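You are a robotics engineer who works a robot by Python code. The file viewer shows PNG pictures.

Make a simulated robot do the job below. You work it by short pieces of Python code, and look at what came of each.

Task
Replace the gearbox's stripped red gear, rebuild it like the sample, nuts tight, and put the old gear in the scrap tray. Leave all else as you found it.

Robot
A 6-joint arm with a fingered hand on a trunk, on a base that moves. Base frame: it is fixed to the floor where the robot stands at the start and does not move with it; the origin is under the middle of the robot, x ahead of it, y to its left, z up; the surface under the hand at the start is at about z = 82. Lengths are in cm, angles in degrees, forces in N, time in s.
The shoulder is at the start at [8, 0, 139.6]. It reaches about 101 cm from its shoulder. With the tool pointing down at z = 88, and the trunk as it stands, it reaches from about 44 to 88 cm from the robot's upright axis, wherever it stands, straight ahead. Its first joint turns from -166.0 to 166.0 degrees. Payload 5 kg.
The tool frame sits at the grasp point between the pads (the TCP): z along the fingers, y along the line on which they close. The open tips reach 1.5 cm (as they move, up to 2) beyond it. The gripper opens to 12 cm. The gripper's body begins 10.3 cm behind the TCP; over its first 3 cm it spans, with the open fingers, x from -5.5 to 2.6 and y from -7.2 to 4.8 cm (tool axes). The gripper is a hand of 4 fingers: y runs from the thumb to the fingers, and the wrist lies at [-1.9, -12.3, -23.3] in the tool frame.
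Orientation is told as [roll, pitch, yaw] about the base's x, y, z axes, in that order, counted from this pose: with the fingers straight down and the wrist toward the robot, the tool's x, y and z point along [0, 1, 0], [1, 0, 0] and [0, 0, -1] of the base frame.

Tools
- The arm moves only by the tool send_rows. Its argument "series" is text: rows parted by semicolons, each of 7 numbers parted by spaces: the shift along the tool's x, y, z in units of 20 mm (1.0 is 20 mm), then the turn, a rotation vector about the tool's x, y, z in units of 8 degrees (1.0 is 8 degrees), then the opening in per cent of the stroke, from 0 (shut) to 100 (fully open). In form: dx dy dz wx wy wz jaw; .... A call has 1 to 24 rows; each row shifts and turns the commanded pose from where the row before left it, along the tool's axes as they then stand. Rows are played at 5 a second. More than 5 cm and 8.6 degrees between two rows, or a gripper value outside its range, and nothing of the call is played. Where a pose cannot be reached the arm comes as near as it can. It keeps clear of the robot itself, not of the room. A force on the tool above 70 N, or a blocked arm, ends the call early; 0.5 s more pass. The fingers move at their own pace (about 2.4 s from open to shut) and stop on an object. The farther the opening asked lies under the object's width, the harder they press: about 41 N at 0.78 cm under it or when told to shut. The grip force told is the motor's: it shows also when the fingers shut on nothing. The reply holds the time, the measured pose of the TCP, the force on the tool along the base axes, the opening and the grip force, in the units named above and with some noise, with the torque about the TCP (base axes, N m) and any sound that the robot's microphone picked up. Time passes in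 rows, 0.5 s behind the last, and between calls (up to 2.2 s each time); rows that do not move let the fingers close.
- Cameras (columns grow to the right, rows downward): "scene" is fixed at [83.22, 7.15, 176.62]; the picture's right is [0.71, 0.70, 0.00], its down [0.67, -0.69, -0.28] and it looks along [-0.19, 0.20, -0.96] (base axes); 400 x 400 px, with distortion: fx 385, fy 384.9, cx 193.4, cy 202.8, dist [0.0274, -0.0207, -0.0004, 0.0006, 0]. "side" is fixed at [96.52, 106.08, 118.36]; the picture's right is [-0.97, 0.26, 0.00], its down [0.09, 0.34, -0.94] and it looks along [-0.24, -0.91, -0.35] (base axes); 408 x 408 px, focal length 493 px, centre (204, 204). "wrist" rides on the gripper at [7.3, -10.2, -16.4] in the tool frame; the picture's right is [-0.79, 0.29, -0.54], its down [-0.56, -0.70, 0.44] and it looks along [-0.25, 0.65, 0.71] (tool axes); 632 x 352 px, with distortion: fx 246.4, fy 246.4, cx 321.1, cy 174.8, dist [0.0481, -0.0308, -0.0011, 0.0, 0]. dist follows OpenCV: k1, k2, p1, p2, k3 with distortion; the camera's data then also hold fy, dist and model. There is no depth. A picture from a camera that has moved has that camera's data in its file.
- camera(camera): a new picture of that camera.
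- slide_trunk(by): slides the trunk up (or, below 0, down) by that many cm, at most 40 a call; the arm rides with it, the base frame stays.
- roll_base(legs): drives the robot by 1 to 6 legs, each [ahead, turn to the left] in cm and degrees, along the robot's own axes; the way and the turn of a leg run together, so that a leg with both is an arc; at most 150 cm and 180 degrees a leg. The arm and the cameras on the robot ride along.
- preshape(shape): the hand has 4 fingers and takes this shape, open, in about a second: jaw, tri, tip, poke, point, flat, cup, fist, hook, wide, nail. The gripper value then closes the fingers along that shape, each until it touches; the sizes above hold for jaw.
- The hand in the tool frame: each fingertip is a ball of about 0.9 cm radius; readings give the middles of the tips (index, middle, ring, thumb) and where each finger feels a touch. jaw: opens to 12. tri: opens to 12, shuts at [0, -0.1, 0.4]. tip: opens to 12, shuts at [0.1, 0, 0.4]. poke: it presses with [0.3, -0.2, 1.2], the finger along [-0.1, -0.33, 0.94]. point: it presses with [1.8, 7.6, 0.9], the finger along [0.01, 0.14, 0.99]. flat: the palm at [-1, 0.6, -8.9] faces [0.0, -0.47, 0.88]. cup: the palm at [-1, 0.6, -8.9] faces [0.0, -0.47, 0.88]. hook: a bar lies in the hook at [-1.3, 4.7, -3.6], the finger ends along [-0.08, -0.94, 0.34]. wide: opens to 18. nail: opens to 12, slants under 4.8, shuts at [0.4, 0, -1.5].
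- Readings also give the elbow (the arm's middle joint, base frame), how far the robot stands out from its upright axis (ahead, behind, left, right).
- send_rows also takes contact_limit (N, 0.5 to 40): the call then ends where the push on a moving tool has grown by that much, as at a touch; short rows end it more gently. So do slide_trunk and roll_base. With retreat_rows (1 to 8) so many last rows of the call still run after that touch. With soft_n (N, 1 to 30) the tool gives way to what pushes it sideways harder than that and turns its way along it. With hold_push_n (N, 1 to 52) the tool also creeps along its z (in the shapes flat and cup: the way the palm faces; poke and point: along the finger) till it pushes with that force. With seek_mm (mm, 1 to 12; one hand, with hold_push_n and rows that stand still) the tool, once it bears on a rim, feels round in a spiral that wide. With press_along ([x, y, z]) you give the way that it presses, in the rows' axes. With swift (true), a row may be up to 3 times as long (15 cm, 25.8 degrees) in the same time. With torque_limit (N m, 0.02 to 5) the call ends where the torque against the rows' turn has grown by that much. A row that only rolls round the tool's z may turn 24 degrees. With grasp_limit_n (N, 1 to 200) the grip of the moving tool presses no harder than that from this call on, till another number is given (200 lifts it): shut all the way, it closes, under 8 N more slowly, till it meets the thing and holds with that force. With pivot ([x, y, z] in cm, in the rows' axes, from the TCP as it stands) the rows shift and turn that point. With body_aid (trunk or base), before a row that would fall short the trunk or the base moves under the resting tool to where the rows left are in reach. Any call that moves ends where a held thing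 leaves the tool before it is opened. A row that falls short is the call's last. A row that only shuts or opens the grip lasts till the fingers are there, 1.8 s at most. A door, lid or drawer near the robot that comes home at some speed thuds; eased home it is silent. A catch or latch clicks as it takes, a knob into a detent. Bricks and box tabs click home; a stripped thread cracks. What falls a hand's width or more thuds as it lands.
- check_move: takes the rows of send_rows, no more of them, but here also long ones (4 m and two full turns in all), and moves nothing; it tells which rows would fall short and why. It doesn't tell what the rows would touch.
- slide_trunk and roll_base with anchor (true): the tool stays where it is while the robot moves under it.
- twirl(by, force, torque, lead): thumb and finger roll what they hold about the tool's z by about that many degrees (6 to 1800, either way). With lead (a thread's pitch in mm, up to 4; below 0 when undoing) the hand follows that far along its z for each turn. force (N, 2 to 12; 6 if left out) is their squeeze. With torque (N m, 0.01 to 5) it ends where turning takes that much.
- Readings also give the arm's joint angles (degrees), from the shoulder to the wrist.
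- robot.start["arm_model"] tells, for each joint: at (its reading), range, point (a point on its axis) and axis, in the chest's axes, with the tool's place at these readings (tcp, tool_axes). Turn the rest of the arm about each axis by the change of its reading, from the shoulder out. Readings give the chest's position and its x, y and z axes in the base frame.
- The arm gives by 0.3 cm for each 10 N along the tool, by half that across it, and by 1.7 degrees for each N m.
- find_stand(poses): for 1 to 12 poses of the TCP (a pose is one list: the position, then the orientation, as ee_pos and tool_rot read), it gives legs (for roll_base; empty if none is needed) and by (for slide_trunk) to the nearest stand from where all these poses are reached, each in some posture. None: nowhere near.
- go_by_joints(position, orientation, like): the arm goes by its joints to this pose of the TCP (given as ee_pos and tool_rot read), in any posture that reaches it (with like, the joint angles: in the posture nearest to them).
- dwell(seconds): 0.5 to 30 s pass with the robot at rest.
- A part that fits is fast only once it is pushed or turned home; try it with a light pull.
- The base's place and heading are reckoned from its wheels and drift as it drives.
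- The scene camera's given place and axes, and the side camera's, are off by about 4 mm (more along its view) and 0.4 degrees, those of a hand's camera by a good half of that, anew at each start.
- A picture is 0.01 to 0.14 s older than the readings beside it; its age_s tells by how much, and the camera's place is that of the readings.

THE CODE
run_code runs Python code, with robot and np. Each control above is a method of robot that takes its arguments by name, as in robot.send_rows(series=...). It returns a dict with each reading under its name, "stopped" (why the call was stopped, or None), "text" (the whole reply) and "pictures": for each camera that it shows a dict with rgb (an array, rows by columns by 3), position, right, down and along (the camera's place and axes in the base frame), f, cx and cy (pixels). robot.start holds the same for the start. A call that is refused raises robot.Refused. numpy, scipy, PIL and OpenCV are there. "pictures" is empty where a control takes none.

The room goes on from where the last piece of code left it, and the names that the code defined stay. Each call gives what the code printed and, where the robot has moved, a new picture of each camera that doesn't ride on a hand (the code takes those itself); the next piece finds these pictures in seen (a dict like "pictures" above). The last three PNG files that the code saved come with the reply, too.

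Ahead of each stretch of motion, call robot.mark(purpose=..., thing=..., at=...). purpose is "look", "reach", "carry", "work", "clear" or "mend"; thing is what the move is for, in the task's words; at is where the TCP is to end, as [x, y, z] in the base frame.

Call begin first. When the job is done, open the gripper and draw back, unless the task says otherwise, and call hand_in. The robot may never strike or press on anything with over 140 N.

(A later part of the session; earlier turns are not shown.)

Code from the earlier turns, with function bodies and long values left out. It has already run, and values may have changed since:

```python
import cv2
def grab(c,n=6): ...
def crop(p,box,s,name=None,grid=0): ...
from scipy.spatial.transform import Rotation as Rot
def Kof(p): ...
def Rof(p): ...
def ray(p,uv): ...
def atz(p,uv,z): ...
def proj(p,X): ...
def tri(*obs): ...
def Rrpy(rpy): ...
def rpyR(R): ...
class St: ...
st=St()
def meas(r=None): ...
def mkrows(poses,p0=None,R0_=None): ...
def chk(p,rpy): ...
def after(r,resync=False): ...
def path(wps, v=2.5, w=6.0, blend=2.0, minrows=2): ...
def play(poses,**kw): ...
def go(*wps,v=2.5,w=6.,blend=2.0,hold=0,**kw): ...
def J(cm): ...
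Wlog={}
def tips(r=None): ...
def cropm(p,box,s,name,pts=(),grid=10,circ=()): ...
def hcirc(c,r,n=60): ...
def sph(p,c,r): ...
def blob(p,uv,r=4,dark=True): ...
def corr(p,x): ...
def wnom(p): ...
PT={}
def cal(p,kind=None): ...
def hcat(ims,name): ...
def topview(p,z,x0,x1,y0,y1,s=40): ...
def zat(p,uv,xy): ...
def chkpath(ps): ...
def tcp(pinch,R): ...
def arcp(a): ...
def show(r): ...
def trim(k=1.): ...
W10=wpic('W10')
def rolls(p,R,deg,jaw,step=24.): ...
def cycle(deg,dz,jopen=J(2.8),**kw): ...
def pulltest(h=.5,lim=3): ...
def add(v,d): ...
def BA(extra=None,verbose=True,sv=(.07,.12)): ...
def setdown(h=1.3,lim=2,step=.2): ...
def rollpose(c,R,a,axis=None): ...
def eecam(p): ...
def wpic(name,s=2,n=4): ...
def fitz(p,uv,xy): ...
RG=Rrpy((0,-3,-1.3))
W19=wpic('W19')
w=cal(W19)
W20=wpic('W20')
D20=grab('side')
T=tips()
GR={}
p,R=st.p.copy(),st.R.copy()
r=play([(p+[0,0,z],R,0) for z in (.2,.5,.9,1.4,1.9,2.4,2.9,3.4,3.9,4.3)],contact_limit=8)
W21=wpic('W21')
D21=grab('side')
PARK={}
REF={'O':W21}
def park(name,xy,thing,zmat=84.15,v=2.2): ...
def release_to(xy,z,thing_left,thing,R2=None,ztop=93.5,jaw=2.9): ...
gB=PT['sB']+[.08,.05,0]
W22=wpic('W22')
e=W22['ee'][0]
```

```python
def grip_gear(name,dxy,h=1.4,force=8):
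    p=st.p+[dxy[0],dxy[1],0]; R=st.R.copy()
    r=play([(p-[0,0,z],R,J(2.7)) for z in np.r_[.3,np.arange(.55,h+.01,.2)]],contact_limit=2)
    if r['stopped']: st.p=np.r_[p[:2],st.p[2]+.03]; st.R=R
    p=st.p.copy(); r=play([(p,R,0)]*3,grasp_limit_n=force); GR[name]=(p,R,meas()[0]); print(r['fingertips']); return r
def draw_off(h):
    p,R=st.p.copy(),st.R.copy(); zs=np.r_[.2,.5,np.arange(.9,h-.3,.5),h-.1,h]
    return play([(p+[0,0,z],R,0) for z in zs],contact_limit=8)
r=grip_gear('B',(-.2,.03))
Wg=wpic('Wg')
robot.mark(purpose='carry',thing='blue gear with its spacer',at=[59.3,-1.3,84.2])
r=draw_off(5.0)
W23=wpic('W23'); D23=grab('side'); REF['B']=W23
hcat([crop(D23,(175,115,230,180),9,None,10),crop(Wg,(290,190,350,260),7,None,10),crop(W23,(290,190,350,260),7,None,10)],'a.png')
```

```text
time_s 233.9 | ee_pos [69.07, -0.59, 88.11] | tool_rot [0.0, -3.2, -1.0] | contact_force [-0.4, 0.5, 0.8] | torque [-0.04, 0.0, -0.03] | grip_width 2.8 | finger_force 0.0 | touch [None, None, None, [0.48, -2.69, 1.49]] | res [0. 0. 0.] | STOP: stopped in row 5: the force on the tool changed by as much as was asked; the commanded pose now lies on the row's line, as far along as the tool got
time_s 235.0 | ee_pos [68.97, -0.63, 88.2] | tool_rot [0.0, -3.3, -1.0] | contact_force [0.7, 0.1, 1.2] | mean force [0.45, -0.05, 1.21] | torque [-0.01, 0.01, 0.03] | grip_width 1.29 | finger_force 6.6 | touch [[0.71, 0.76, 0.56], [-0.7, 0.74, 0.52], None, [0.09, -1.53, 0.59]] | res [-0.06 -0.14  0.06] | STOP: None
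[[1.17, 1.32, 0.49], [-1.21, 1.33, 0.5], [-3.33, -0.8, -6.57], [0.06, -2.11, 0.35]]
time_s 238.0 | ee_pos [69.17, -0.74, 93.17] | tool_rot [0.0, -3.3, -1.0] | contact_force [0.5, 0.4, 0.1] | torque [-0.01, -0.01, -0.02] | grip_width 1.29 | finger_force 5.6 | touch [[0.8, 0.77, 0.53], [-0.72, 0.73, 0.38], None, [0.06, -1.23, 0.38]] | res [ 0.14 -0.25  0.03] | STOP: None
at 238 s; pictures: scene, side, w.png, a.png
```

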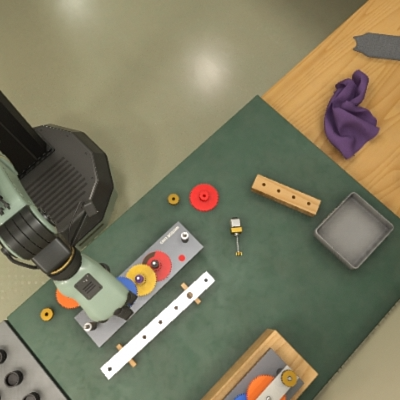

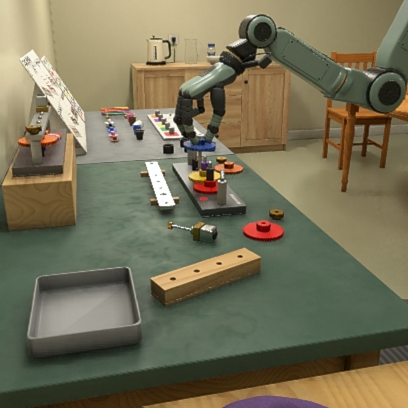

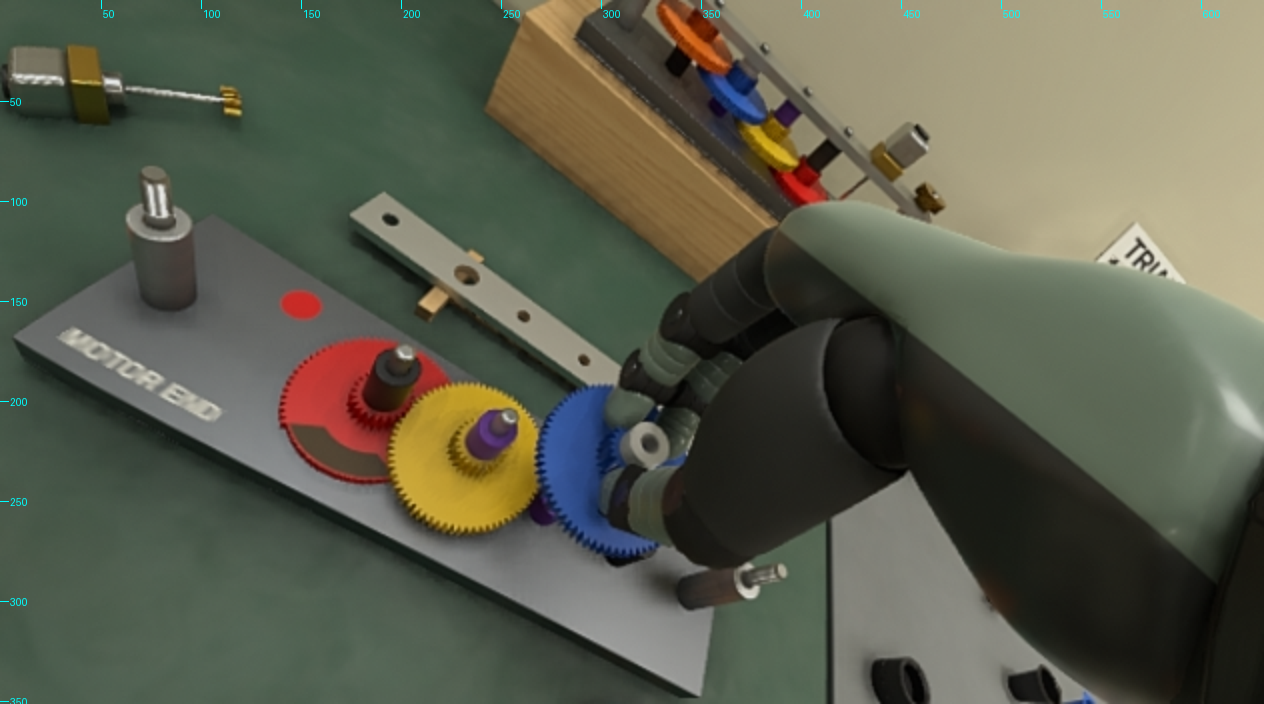

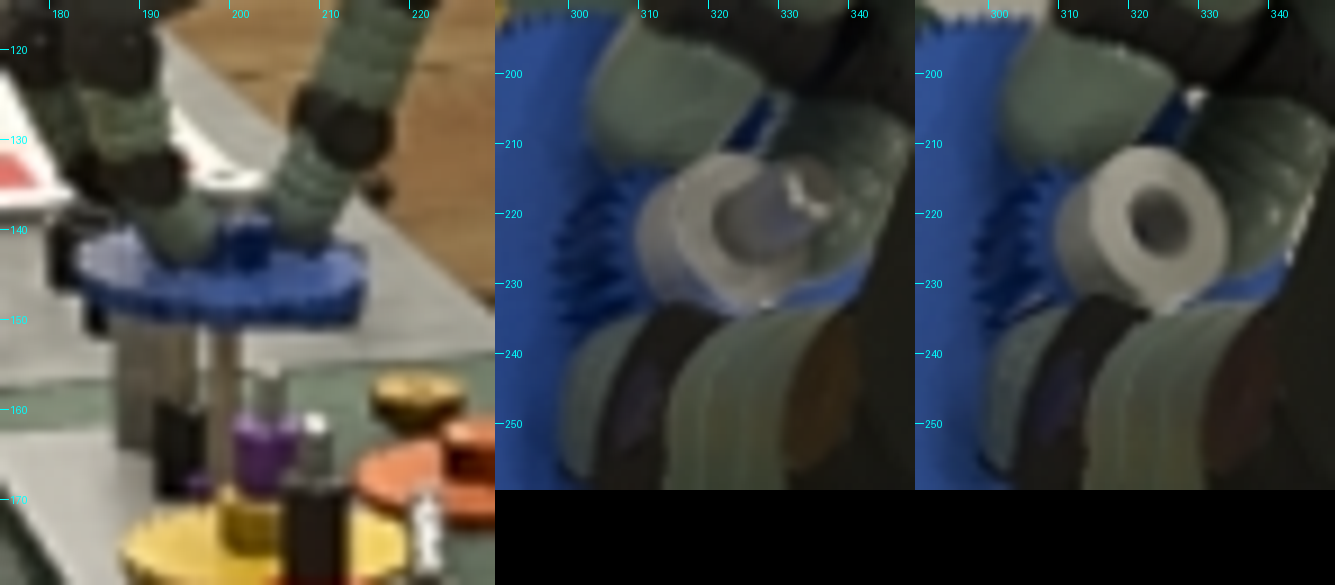

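```python
park('B',(59.3,-1.3),'blue gear with its spacer',v=1.8)
Wp=wpic('WpB')
gY=PT['sY']+[.08,.05,0]
release_to(gY,87.9,'blue gear','yellow gear')
W24=wpic('W24'); e=W24['ee'][0]; print(e,gY); D24=grab('side')
hcat([cropm(cal(W24),(260,170,370,290),6,'a.png',[(gY[0],gY[1],90.1)],circ=[hcirc([gY[0],gY[1],86.8],1.25),hcirc([gY[0],gY[1],85.6],3.6)]),crop(D24,(175,125,255,190),9,None,10)],'a.png')
```

```text
time_s 240.6 | ee_pos [59.31, -1.46, 84.7] | tool_rot [0.0, -3.2, -1.1] | contact_force [0.8, 0.0, 0.4] | torque [-0.01, 0.0, -0.01] | grip_width 1.25 | finger_force 5.9 | touch [[0.83, 0.87, 0.55], [-0.72, 0.73, 0.4], None, [0.09, -1.27, 0.39]] | res [ 0.01 -0.16 -0.05] | STOP: None
time_s 241.9 | ee_pos [59.4, -1.49, 84.43] | tool_rot [0.0, -3.2, -1.1] | contact_force [0.4, -0.4, 0.2] | torque [0.02, 0.02, -0.01] | grip_width 1.33 | finger_force 7.6 | touch [[0.8, 0.83, 0.43], [-0.74, 0.7, 0.37], None, [0.13, -1.25, 0.52]] | res [0. 0. 0.] | STOP: stopped in row 4: the force on the tool changed by as much as was asked; the commanded pose now lies on the row's line, as far along as the tool got
time_s 243.4 | ee_pos [59.36, -1.54, 84.42] | tool_rot [0.0, -3.2, -1.1] | contact_force [0.6, 0.4, 1.2] | torque [0.02, 0.04, -0.05] | grip_width 3.44 | finger_force 0.0 | touch [None, None, None, [0.49, -3.53, 1.43]] | res [-0.04 -0.05  0.02] | STOP: None
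time_s 246.3 | ee_pos [69.25, 4.44, 87.73] | tool_rot [0.0, -3.3, -1.0] | contact_force [0.2, 0.4, 0.3] | torque [0.01, -0.01, -0.01] | grip_width 2.69 | finger_force 0.1 | res [-0.09  0.17 -0.17] | STOP: None
[69.25559105  4.52074596 87.80134708] [69.34376851  4.27211934 89.88101204]
at 246 s; pictures: scene, side, w.png, a.png
```

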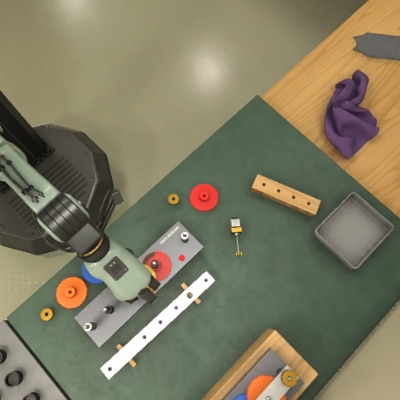

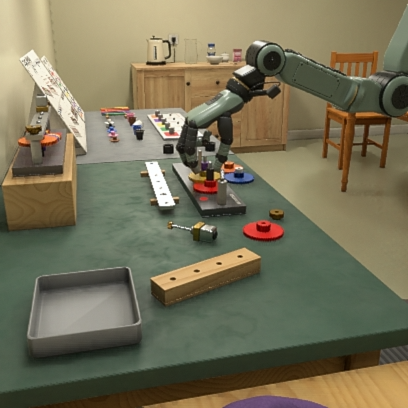

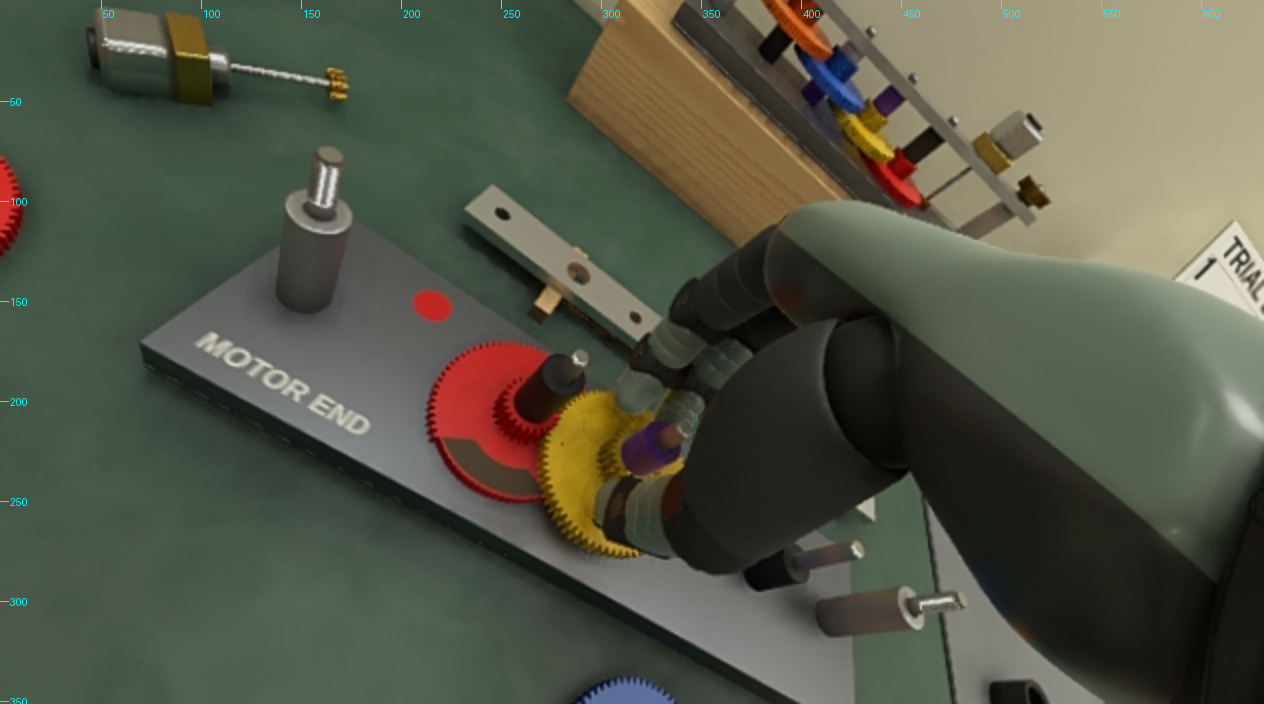

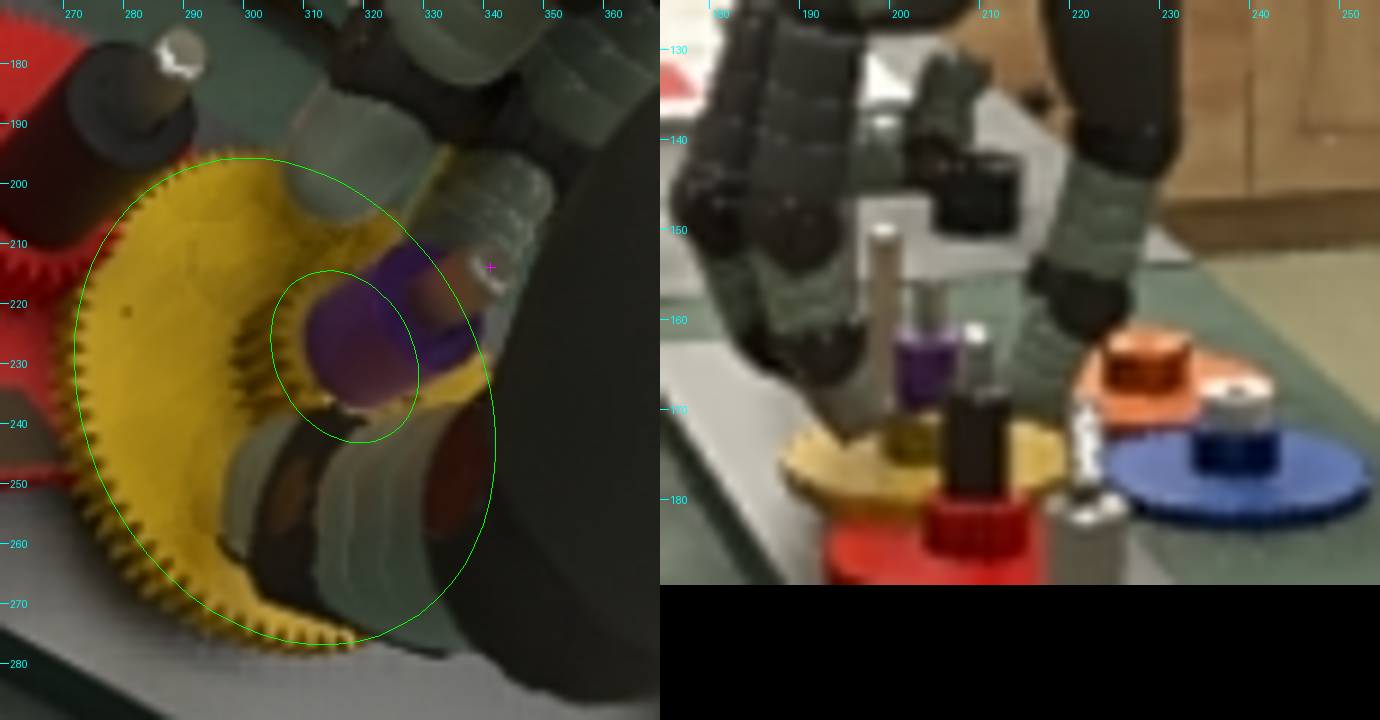

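```python
r=grip_gear('Y',(.02,-.27),h=1.2)
Wg=wpic('Wg')
robot.mark(purpose='carry',thing='yellow gear with its spacer',at=[59.3,6.9,84.2])
r=draw_off(6.0)
W25=wpic('W25'); D25=grab('side'); REF['Y']=W25
hcat([crop(D25,(175,115,230,180),9,None,10),crop(Wg,(290,190,350,260),7,None,10),crop(W25,(290,190,350,260),7,None,10)],'a.png')
```

```text
time_s 247.7 | ee_pos [69.17, 4.21, 87.18] | tool_rot [-0.1, -3.2, -1.1] | contact_force [0.5, 0.4, 0.2] | torque [-0.01, -0.01, -0.01] | grip_width 2.74 | finger_force 0.0 | res [0. 0. 0.] | STOP: stopped in row 5: the force on the tool changed by as much as was asked; the commanded pose now lies on the row's line, as far along as the tool got
time_s 249.1 | ee_pos [69.13, 4.23, 87.2] | tool_rot [-0.1, -3.2, -1.1] | contact_force [-0.5, 0.5, 0.3] | mean force [-0.15, 0.16, 1.39] | torque [0.01, 0.03, -0.01] | grip_width 1.21 | finger_force 5.7 | touch [[0.76, 0.92, 0.47], [-0.64, 0.72, 0.39], None, [0.11, -1.37, 0.67]] | res [-0.23  0.23 -0.01] | STOP: None
[[1.22, 1.36, 0.56], [-1.09, 1.45, 0.54], [-3.34, -0.84, -6.9], [-0.07, -1.92, 0.42]]
time_s 252.5 | ee_pos [69.47, 4.19, 93.18] | tool_rot [-0.1, -3.3, -1.1] | contact_force [0.6, -0.3, -0.9] | torque [0.04, 0.03, -0.01] | grip_width 0.98 | finger_force 7.5 | touch [[0.8, 0.94, 0.49], [-0.73, 0.78, 0.39], None, [0.0, -1.12, 0.32]] | res [ 0.11  0.19 -0.03] | STOP: None
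at 252 s; pictures: scene, side, w.png, a.png
```

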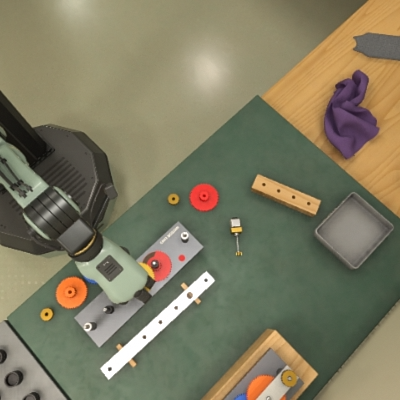

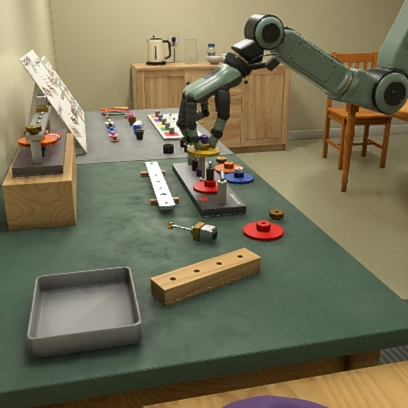

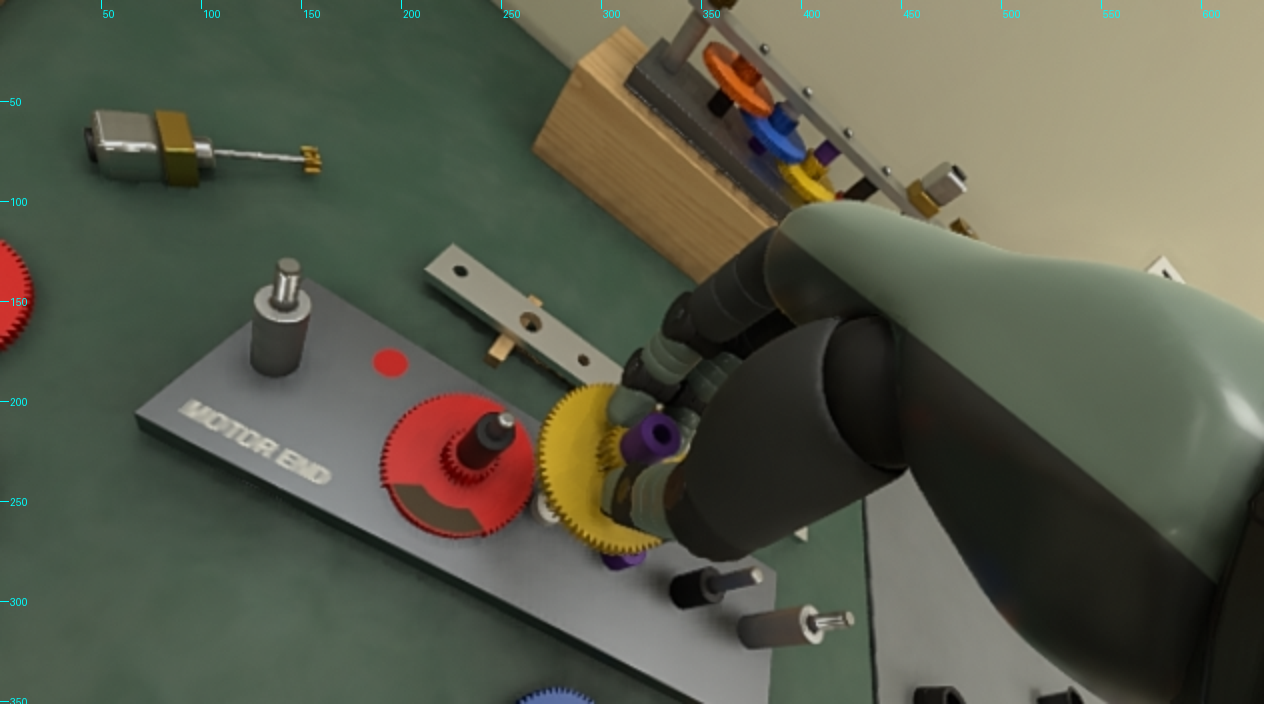

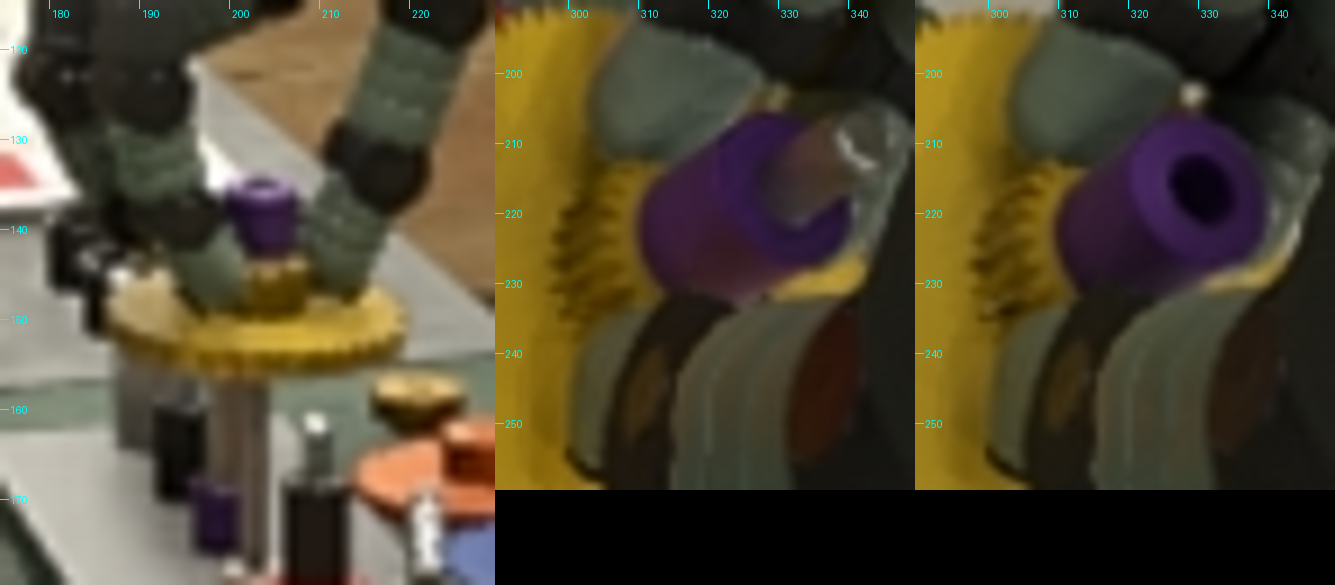

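```python
park('Y',(59.3,6.9),'yellow gear with its spacer',v=1.7)
Wp=wpic('WpY')
gR=PT['sR']+[.08,.05,0]
RR=Rot.from_euler('z',45,degrees=True).as_matrix()@RG
release_to(gR,87.0,'yellow gear','stripped red gear',R2=RR,ztop=94)
W26=wpic('W26'); e=W26['ee'][0]; print(e,gR); D26=grab('side')
hcat([cropm(cal(W26),(260,170,370,290),6,'a.png',[(gR[0],gR[1],90.1)],circ=[hcirc([gR[0],gR[1],85.8],1.25),hcirc([gR[0],gR[1],84.6],3.6)]),crop(D26,(185,135,265,200),9,None,10)],'a.png')
```

```text
time_s 255.1 | ee_pos [59.39, 6.86, 85.36] | tool_rot [0.0, -3.9, -1.0] | contact_force [-1.6, 2.3, 11.5] | torque [-0.12, -0.17, -0.02] | grip_width 0.98 | finger_force 8.0 | touch [[0.67, 1.08, 0.92], [-1.1, 0.96, 1.32], None, [0.01, -1.27, 0.59]] | heard thud | res [ 0.09 -0.04  0.61] | STOP: None
time_s 256.0 | ee_pos [59.33, 6.82, 85.37] | tool_rot [-0.2, -3.5, -1.0] | contact_force [0.0, -0.1, 2.8] | torque [-0.06, -0.06, -0.03] | grip_width 1.05 | finger_force 8.0 | touch [[0.67, 0.93, 0.67], [-0.72, 0.92, 1.21], None, [-0.13, -1.26, 0.72]] | res [0. 0. 0.] | STOP: stopped in row 2: the force on the tool changed by as much as was asked; the commanded pose now lies on the row's line, as far along as the tool got
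time_s 258.3 | ee_pos [59.44, 6.96, 85.53] | tool_rot [-0.3, -3.5, -1.2] | contact_force [-1.9, -0.8, 4.4] | torque [-0.09, -0.12, -0.04] | grip_width 3.15 | finger_force 0.0 | touch [None, [-1.6, 2.35, 1.39], None, None] | res [0.11 0.14 0.19] | STOP: None
time_s 262.0 | ee_pos [69.32, 9.26, 86.86] | tool_rot [0.5, -2.8, 43.8] | contact_force [-0.3, 1.1, -0.2] | torque [0.03, -0.02, 0.02] | grip_width 2.78 | finger_force 0.0 | res [-0.13  0.19 -0.14] | STOP: None
[69.3789783   9.26553904 86.87359181] [69.44506116  9.06886875 89.8825236 ]
at 262 s; pictures: scene, side, w.png, a.png
```

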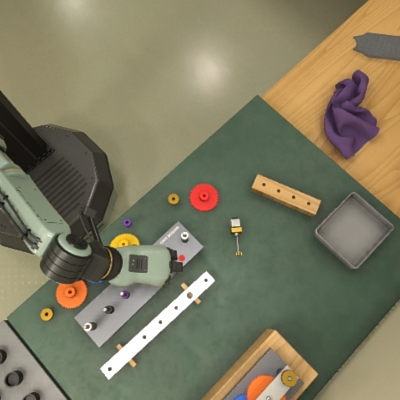

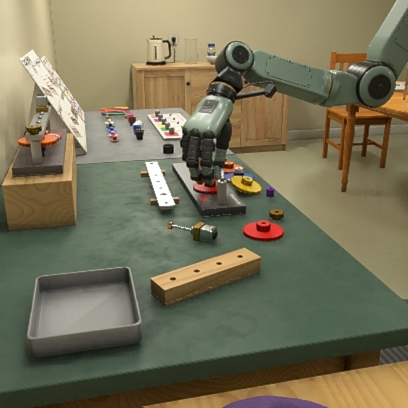

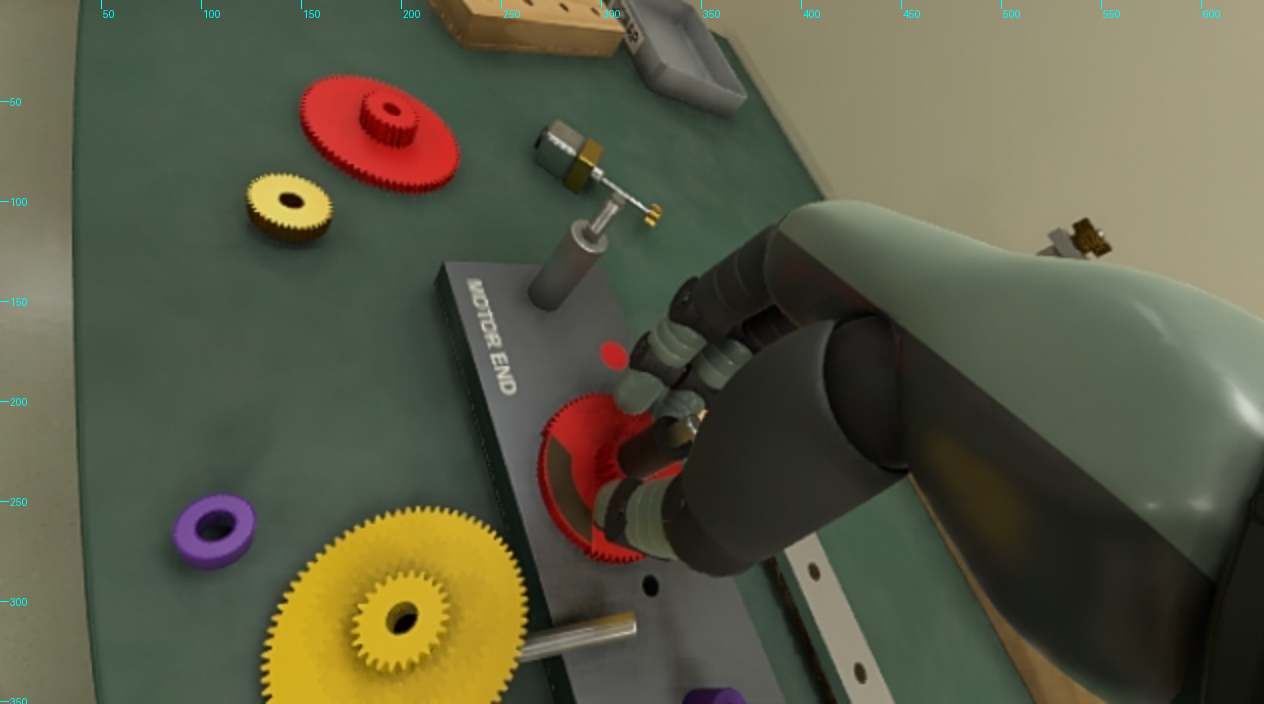

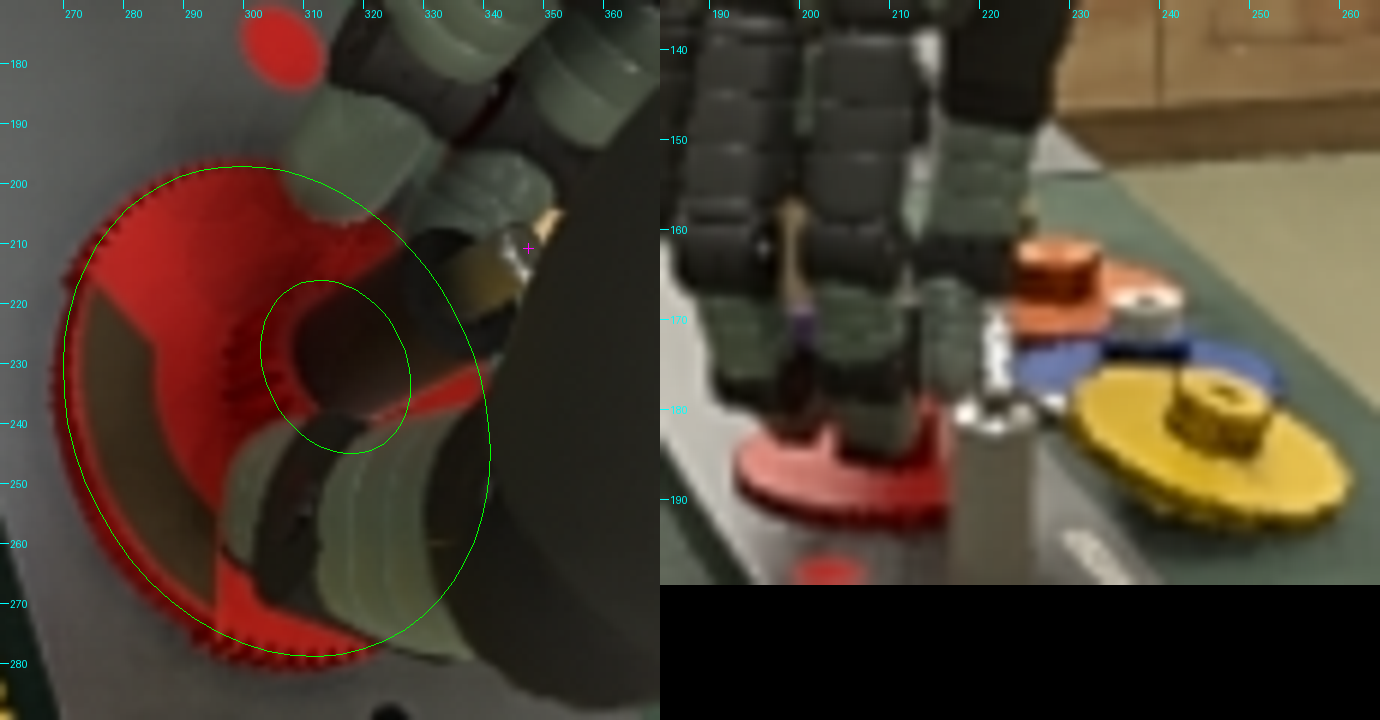

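```python
S26=grab('scene')
crop(S26,(30,190,200,350),8,'a.png',10)
crop(W26,(70,230,400,352),4,'b.png',20)
hcat([crop(Wlog['WpY'],(200,120,480,352),3,None,20),crop(D26,(215,150,285,205),8,None,10)],'c.png')
```

```text
at 262 s; pictures: a.png, b.png, c.png
```

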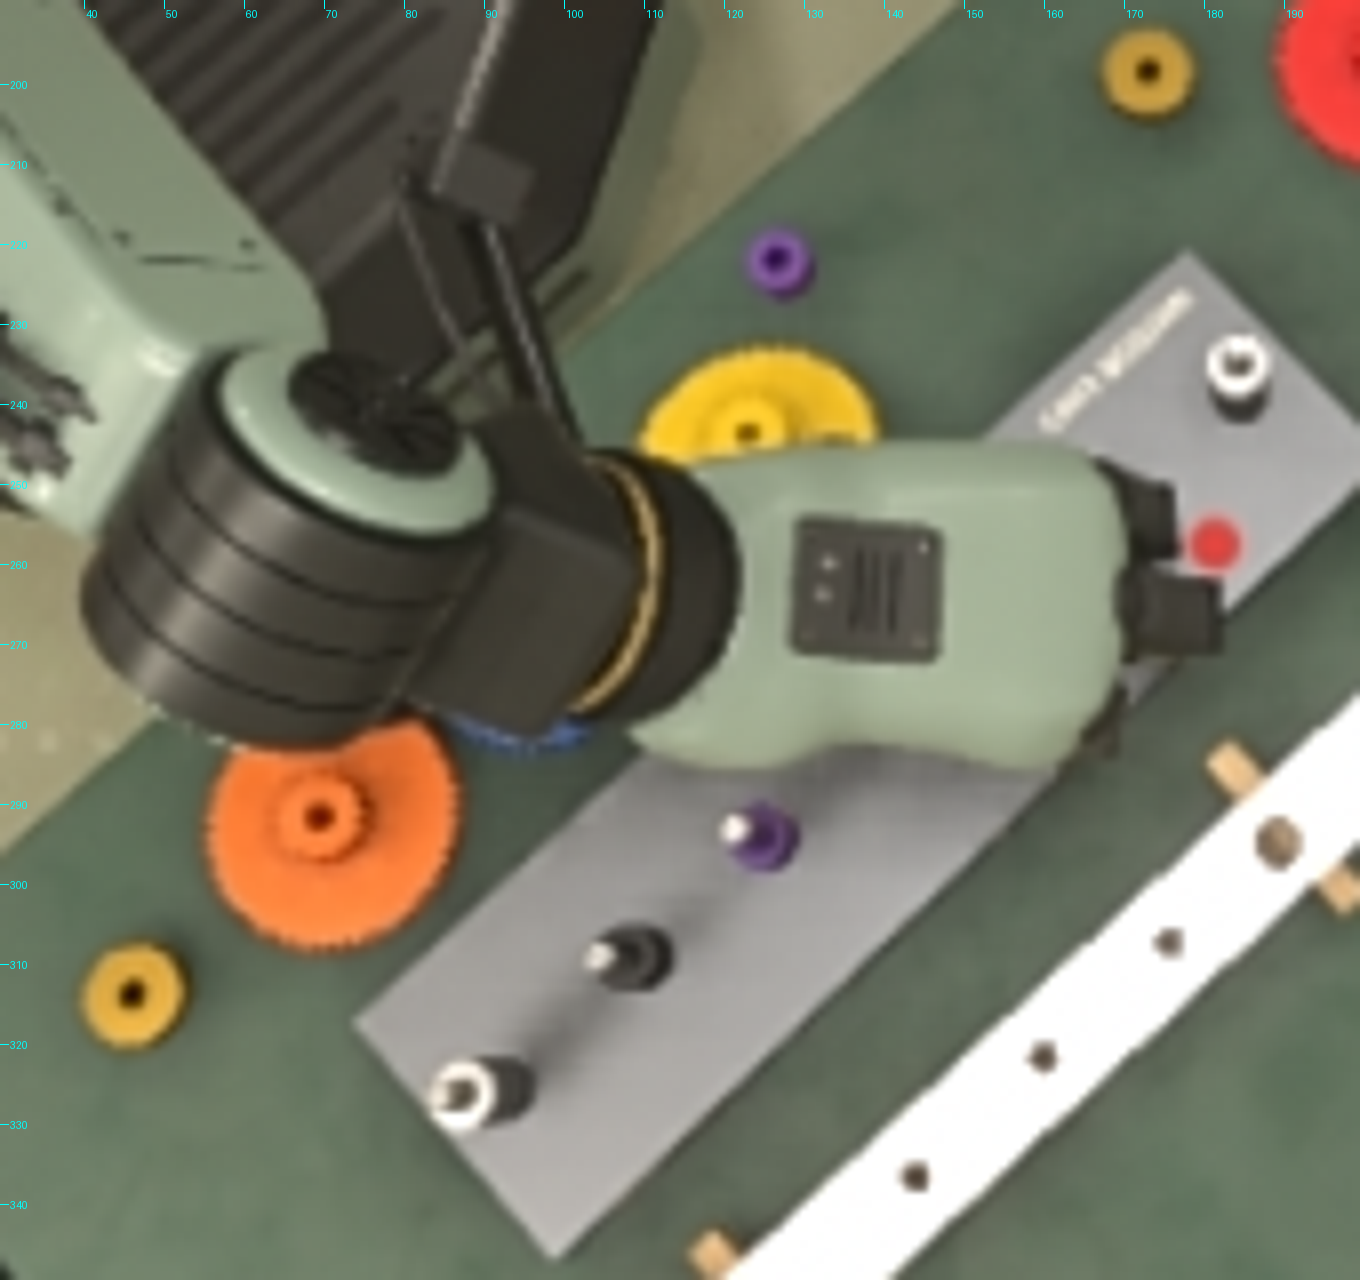

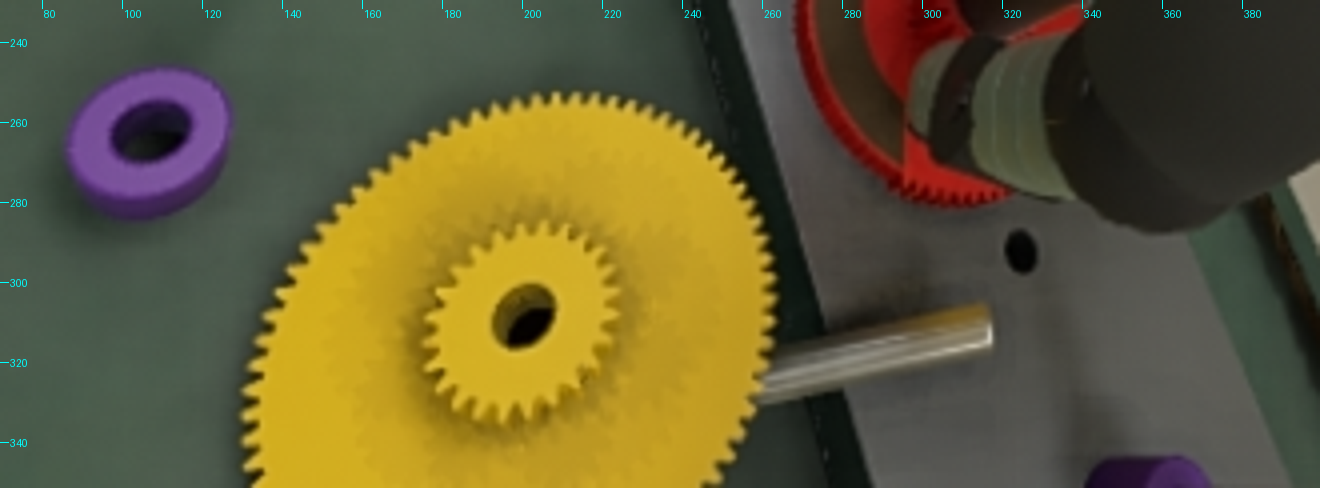

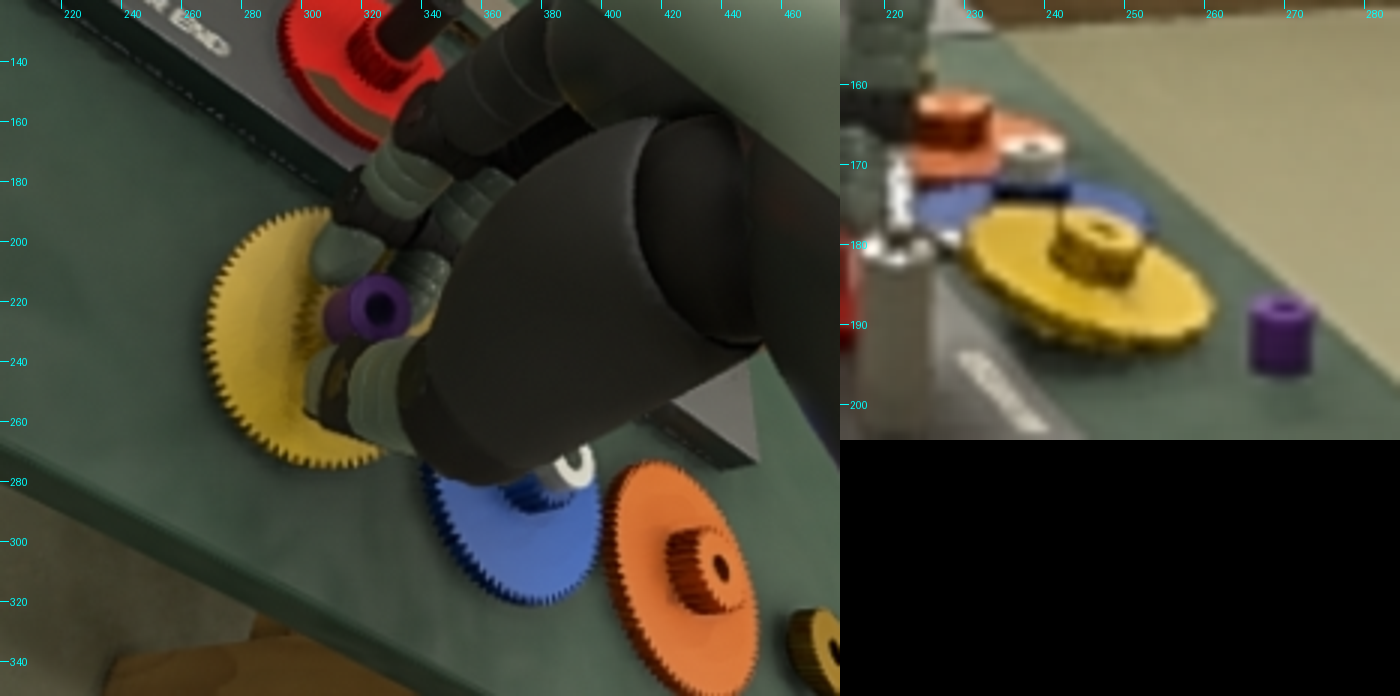

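```python
def dotuv(p,r=18):
    u0,v0=proj(cal(p),PT['dot'])[0]; u,v=int(round(u0)),int(round(v0)); im=p['rgb'].astype(float)
    w=im[max(v-r,0):v+r+1,max(u-r,0):u+r+1]; m=(w[...,0]-w[...,1])/(w[...,0]+w[...,1]+1)
    top=np.percentile(m,97); m=np.clip((m/top-.25)/.5,0,1)
    n,lab=cv2.connectedComponents((m>0).astype(np.uint8)); k=lab[v-max(v-r,0),u-max(u-r,0)]; m=m*(lab==k)
    yy,xx=np.mgrid[:m.shape[0],:m.shape[1]]; return np.array([(m*xx).sum()/m.sum()+max(u-r,0),(m*yy).sum()/m.sum()+max(v-r,0)]),m.sum()
def vispos(p):
    uv,a=dotuv(p); X=atz(cal(p),uv,PT['dot'][2]); return p['ee'][0]+(PT['dot']-X),a
for n,p in [('O before',W19),('O grip',W20),('O up',W21),('B before',W22),('B up',W23),('Y before',W24),('Y grip',Wlog['Wg']),('Y up',W25),('R before',W26),('W10',W10)]:
    v,a=vispos(p); print(n,'reading',p['ee'][0].round(2),'by dot',v.round(2),round(a))
hcat([crop(Wlog['Wg'],(230,190,400,330),4,None,20),crop(W25,(230,190,400,330),4,None,20)],'a.png')
```

```text
O before reading [69.02 -5.37 89.87] by dot [68.88 -5.53 89.87] 310
O grip reading [69.06 -5.54 88.98] by dot [69.   -5.56 88.98] 325
O up reading [69.12 -5.44 93.24] by dot [69.02 -5.53 93.24] 266
B before reading [69.45 -0.61 88.96] by dot [69.31 -0.62 88.96] 280
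B up reading [69.21 -0.74 93.15] by dot [69.23 -0.73 93.15] 227
Y before reading [69.26  4.52 87.8 ] by dot [69.08  4.49 87.8 ] 233
Y grip reading [69.22  4.2  87.22] by dot [69.26  4.16 87.22] 245
Y up reading [69.55  4.11 93.18] by dot [69.51  4.06 93.18] 194
R before reading [69.38  9.27 86.87] by dot [69.3   9.21 86.87] 144
W10 reading [69.54 18.49 91.01] by dot [69.51 18.34 91.01] 128
at 262 s; pictures: a.png
```

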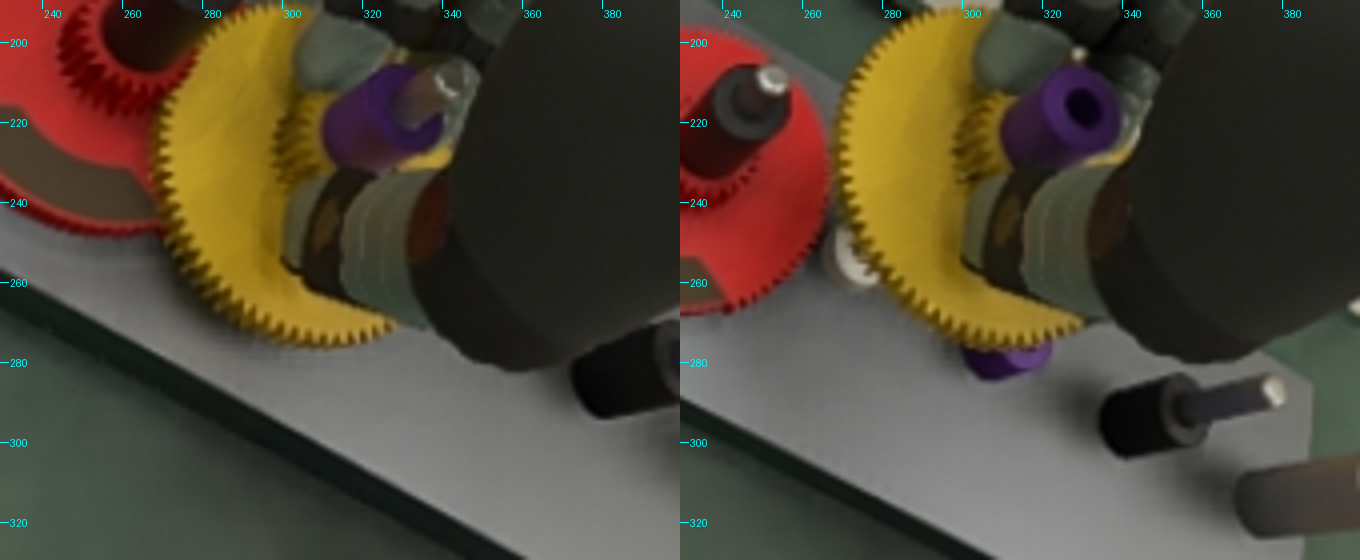

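```python
def look(name='Wq'):
    p=wpic(name)
    try:
        v,a=vispos(p)
    except Exception as ex: v,a=None,0
    print('   at',p['ee'][0].round(2),'by dot',None if v is None else v.round(2),round(a)); return p,v
p=st.p+[.12,-.25,0]; R=st.R.copy()
play([(p-[0,0,z],R,J(2.6)) for z in (.25,.45,.55)]+[(p-[0,0,.55],R,0)]*3,grasp_limit_n=6)
print(st.last['fingertips'])
Wg,vg=look('WgR'); GR['R']=(st.p.copy(),R,Wg['ee'][0])
robot.mark(purpose='carry',thing='stripped red gear with its spacer',at=[60,37.5,84.3])
p=st.p.copy()
play([(p+[0,0,z],R,0) for z in (.2,.5,.9,1.0,1.0)],contact_limit=6)
W27,v=look('W27')
hcat([crop(Wg,(260,165,370,290),6,None,10),crop(W27,(260,165,370,290),6,None,10)],'a.png')
```

```text
time_s 264.2 | ee_pos [69.43, 8.95, 86.51] | tool_rot [0.3, -2.7, 43.6] | contact_force [-2.0, -1.5, 2.3] | mean force [-1.0, -0.57, 1.94] | torque [-0.05, 0.02, 0.01] | grip_width 1.53 | finger_force 6.0 | touch [[0.81, 1.04, 0.38], [-0.69, 1.03, 0.38], None, [0.03, -1.3, 0.66]] | res [-0.14  0.13  0.06] | STOP: None
[[1.08, 1.6, 0.45], [-1.18, 1.6, 0.43], [-3.31, -0.83, -7.33], [-0.06, -1.79, 0.34]]
   at [69.36  8.92 86.45] by dot [69.21  8.92 86.45] 145
time_s 265.4 | ee_pos [69.41, 8.96, 87.26] | tool_rot [0.3, -2.7, 43.7] | contact_force [-2.3, -0.2, -1.5] | torque [-0.02, 0.01, 0.03] | grip_width 1.44 | finger_force 6.2 | touch [[0.73, 1.0, 0.5], [-0.73, 0.95, 0.52], None, [-0.07, -1.16, 0.52]] | res [-0.16  0.14 -0.19] | STOP: None
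   at [69.42  8.89 87.25] by dot [69.37  8.94 87.25] 140
at 265 s; pictures: scene, side, w.png, a.png
```

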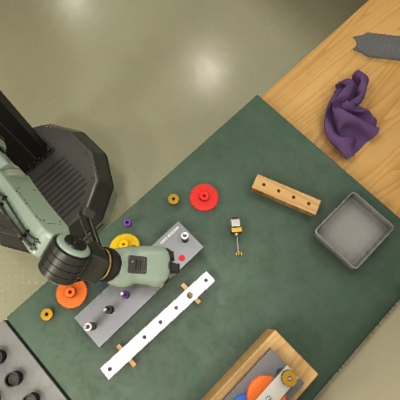

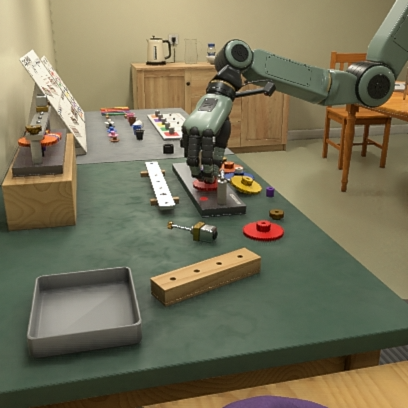

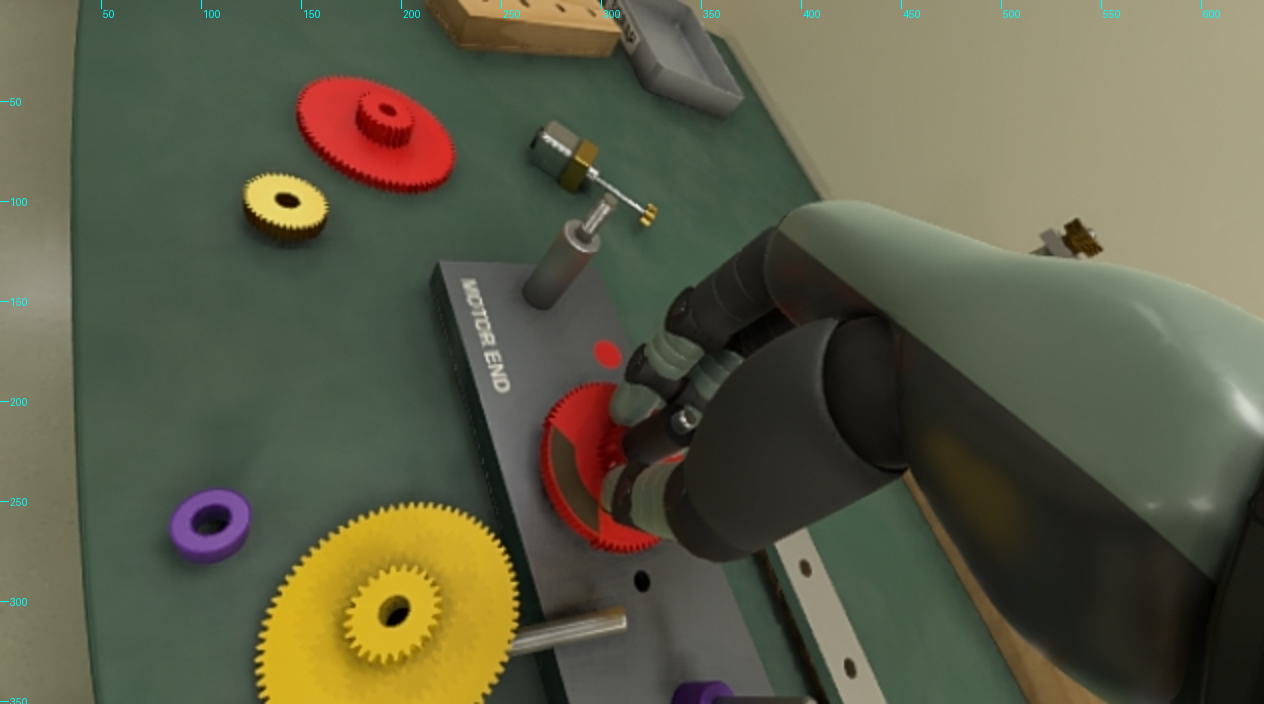

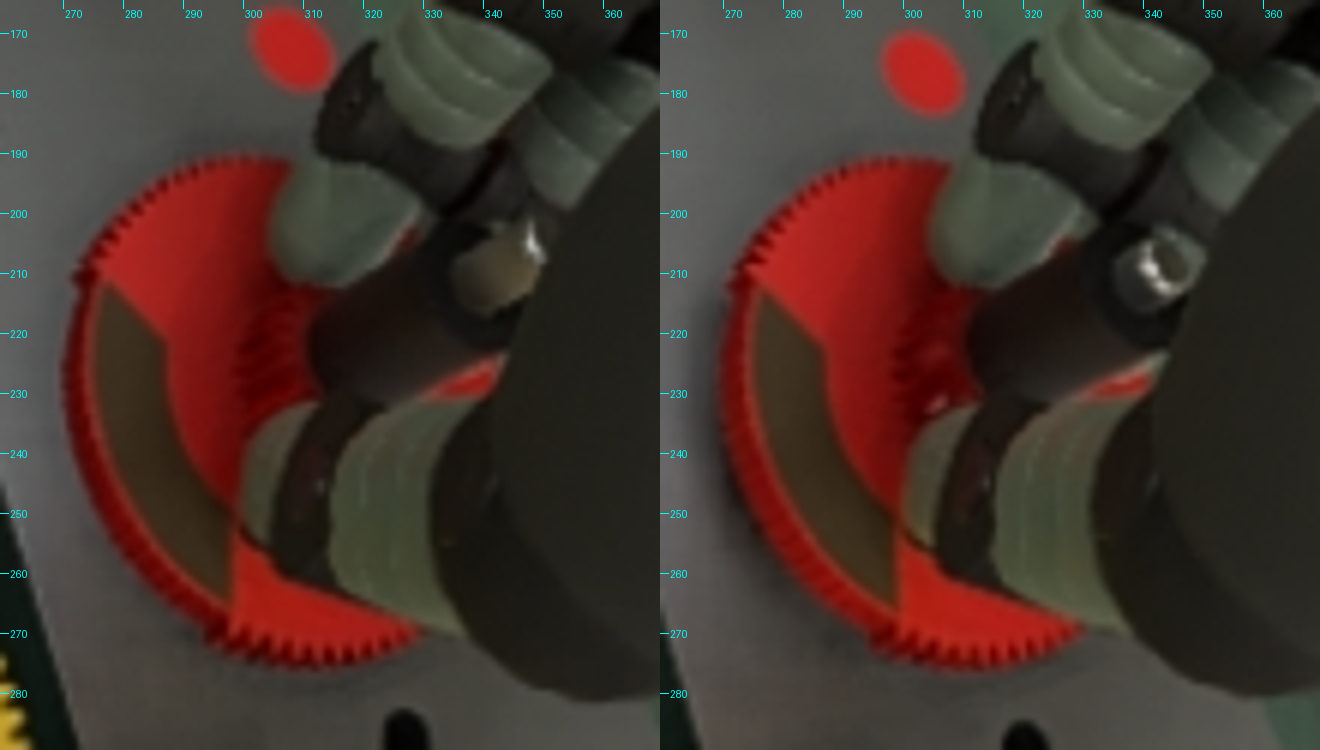

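```python
p=st.p+[-.1,0,0]
play([(p+[0,0,z],R,0) for z in (.1,.5,1.0,1.5,2.0,2.4,2.5,2.5,2.5)],contact_limit=6)
W28,v=look('W28'); D28=grab('side')
hcat([crop(W28,(260,165,370,290),6,None,10),crop(D28,(180,130,240,200),10,None,10)],'a.png')
```

```text
time_s 267.4 | ee_pos [69.47, 8.99, 89.84] | tool_rot [0.3, -2.8, 43.6] | contact_force [-1.0, -0.8, 0.4] | mean force [-0.46, -0.01, -0.24] | torque [-0.02, 0.01, 0.0] | grip_width 1.45 | finger_force 6.1 | touch [[0.64, 0.95, 0.41], [-0.72, 1.05, 0.55], None, [-0.12, -1.05, 0.51]] | res [ 0.    0.17 -0.11] | STOP: None
   at [69.47  9.   89.79] by dot [69.73 10.02 89.79] 483
at 267 s; pictures: scene, side, w.png, a.png
```

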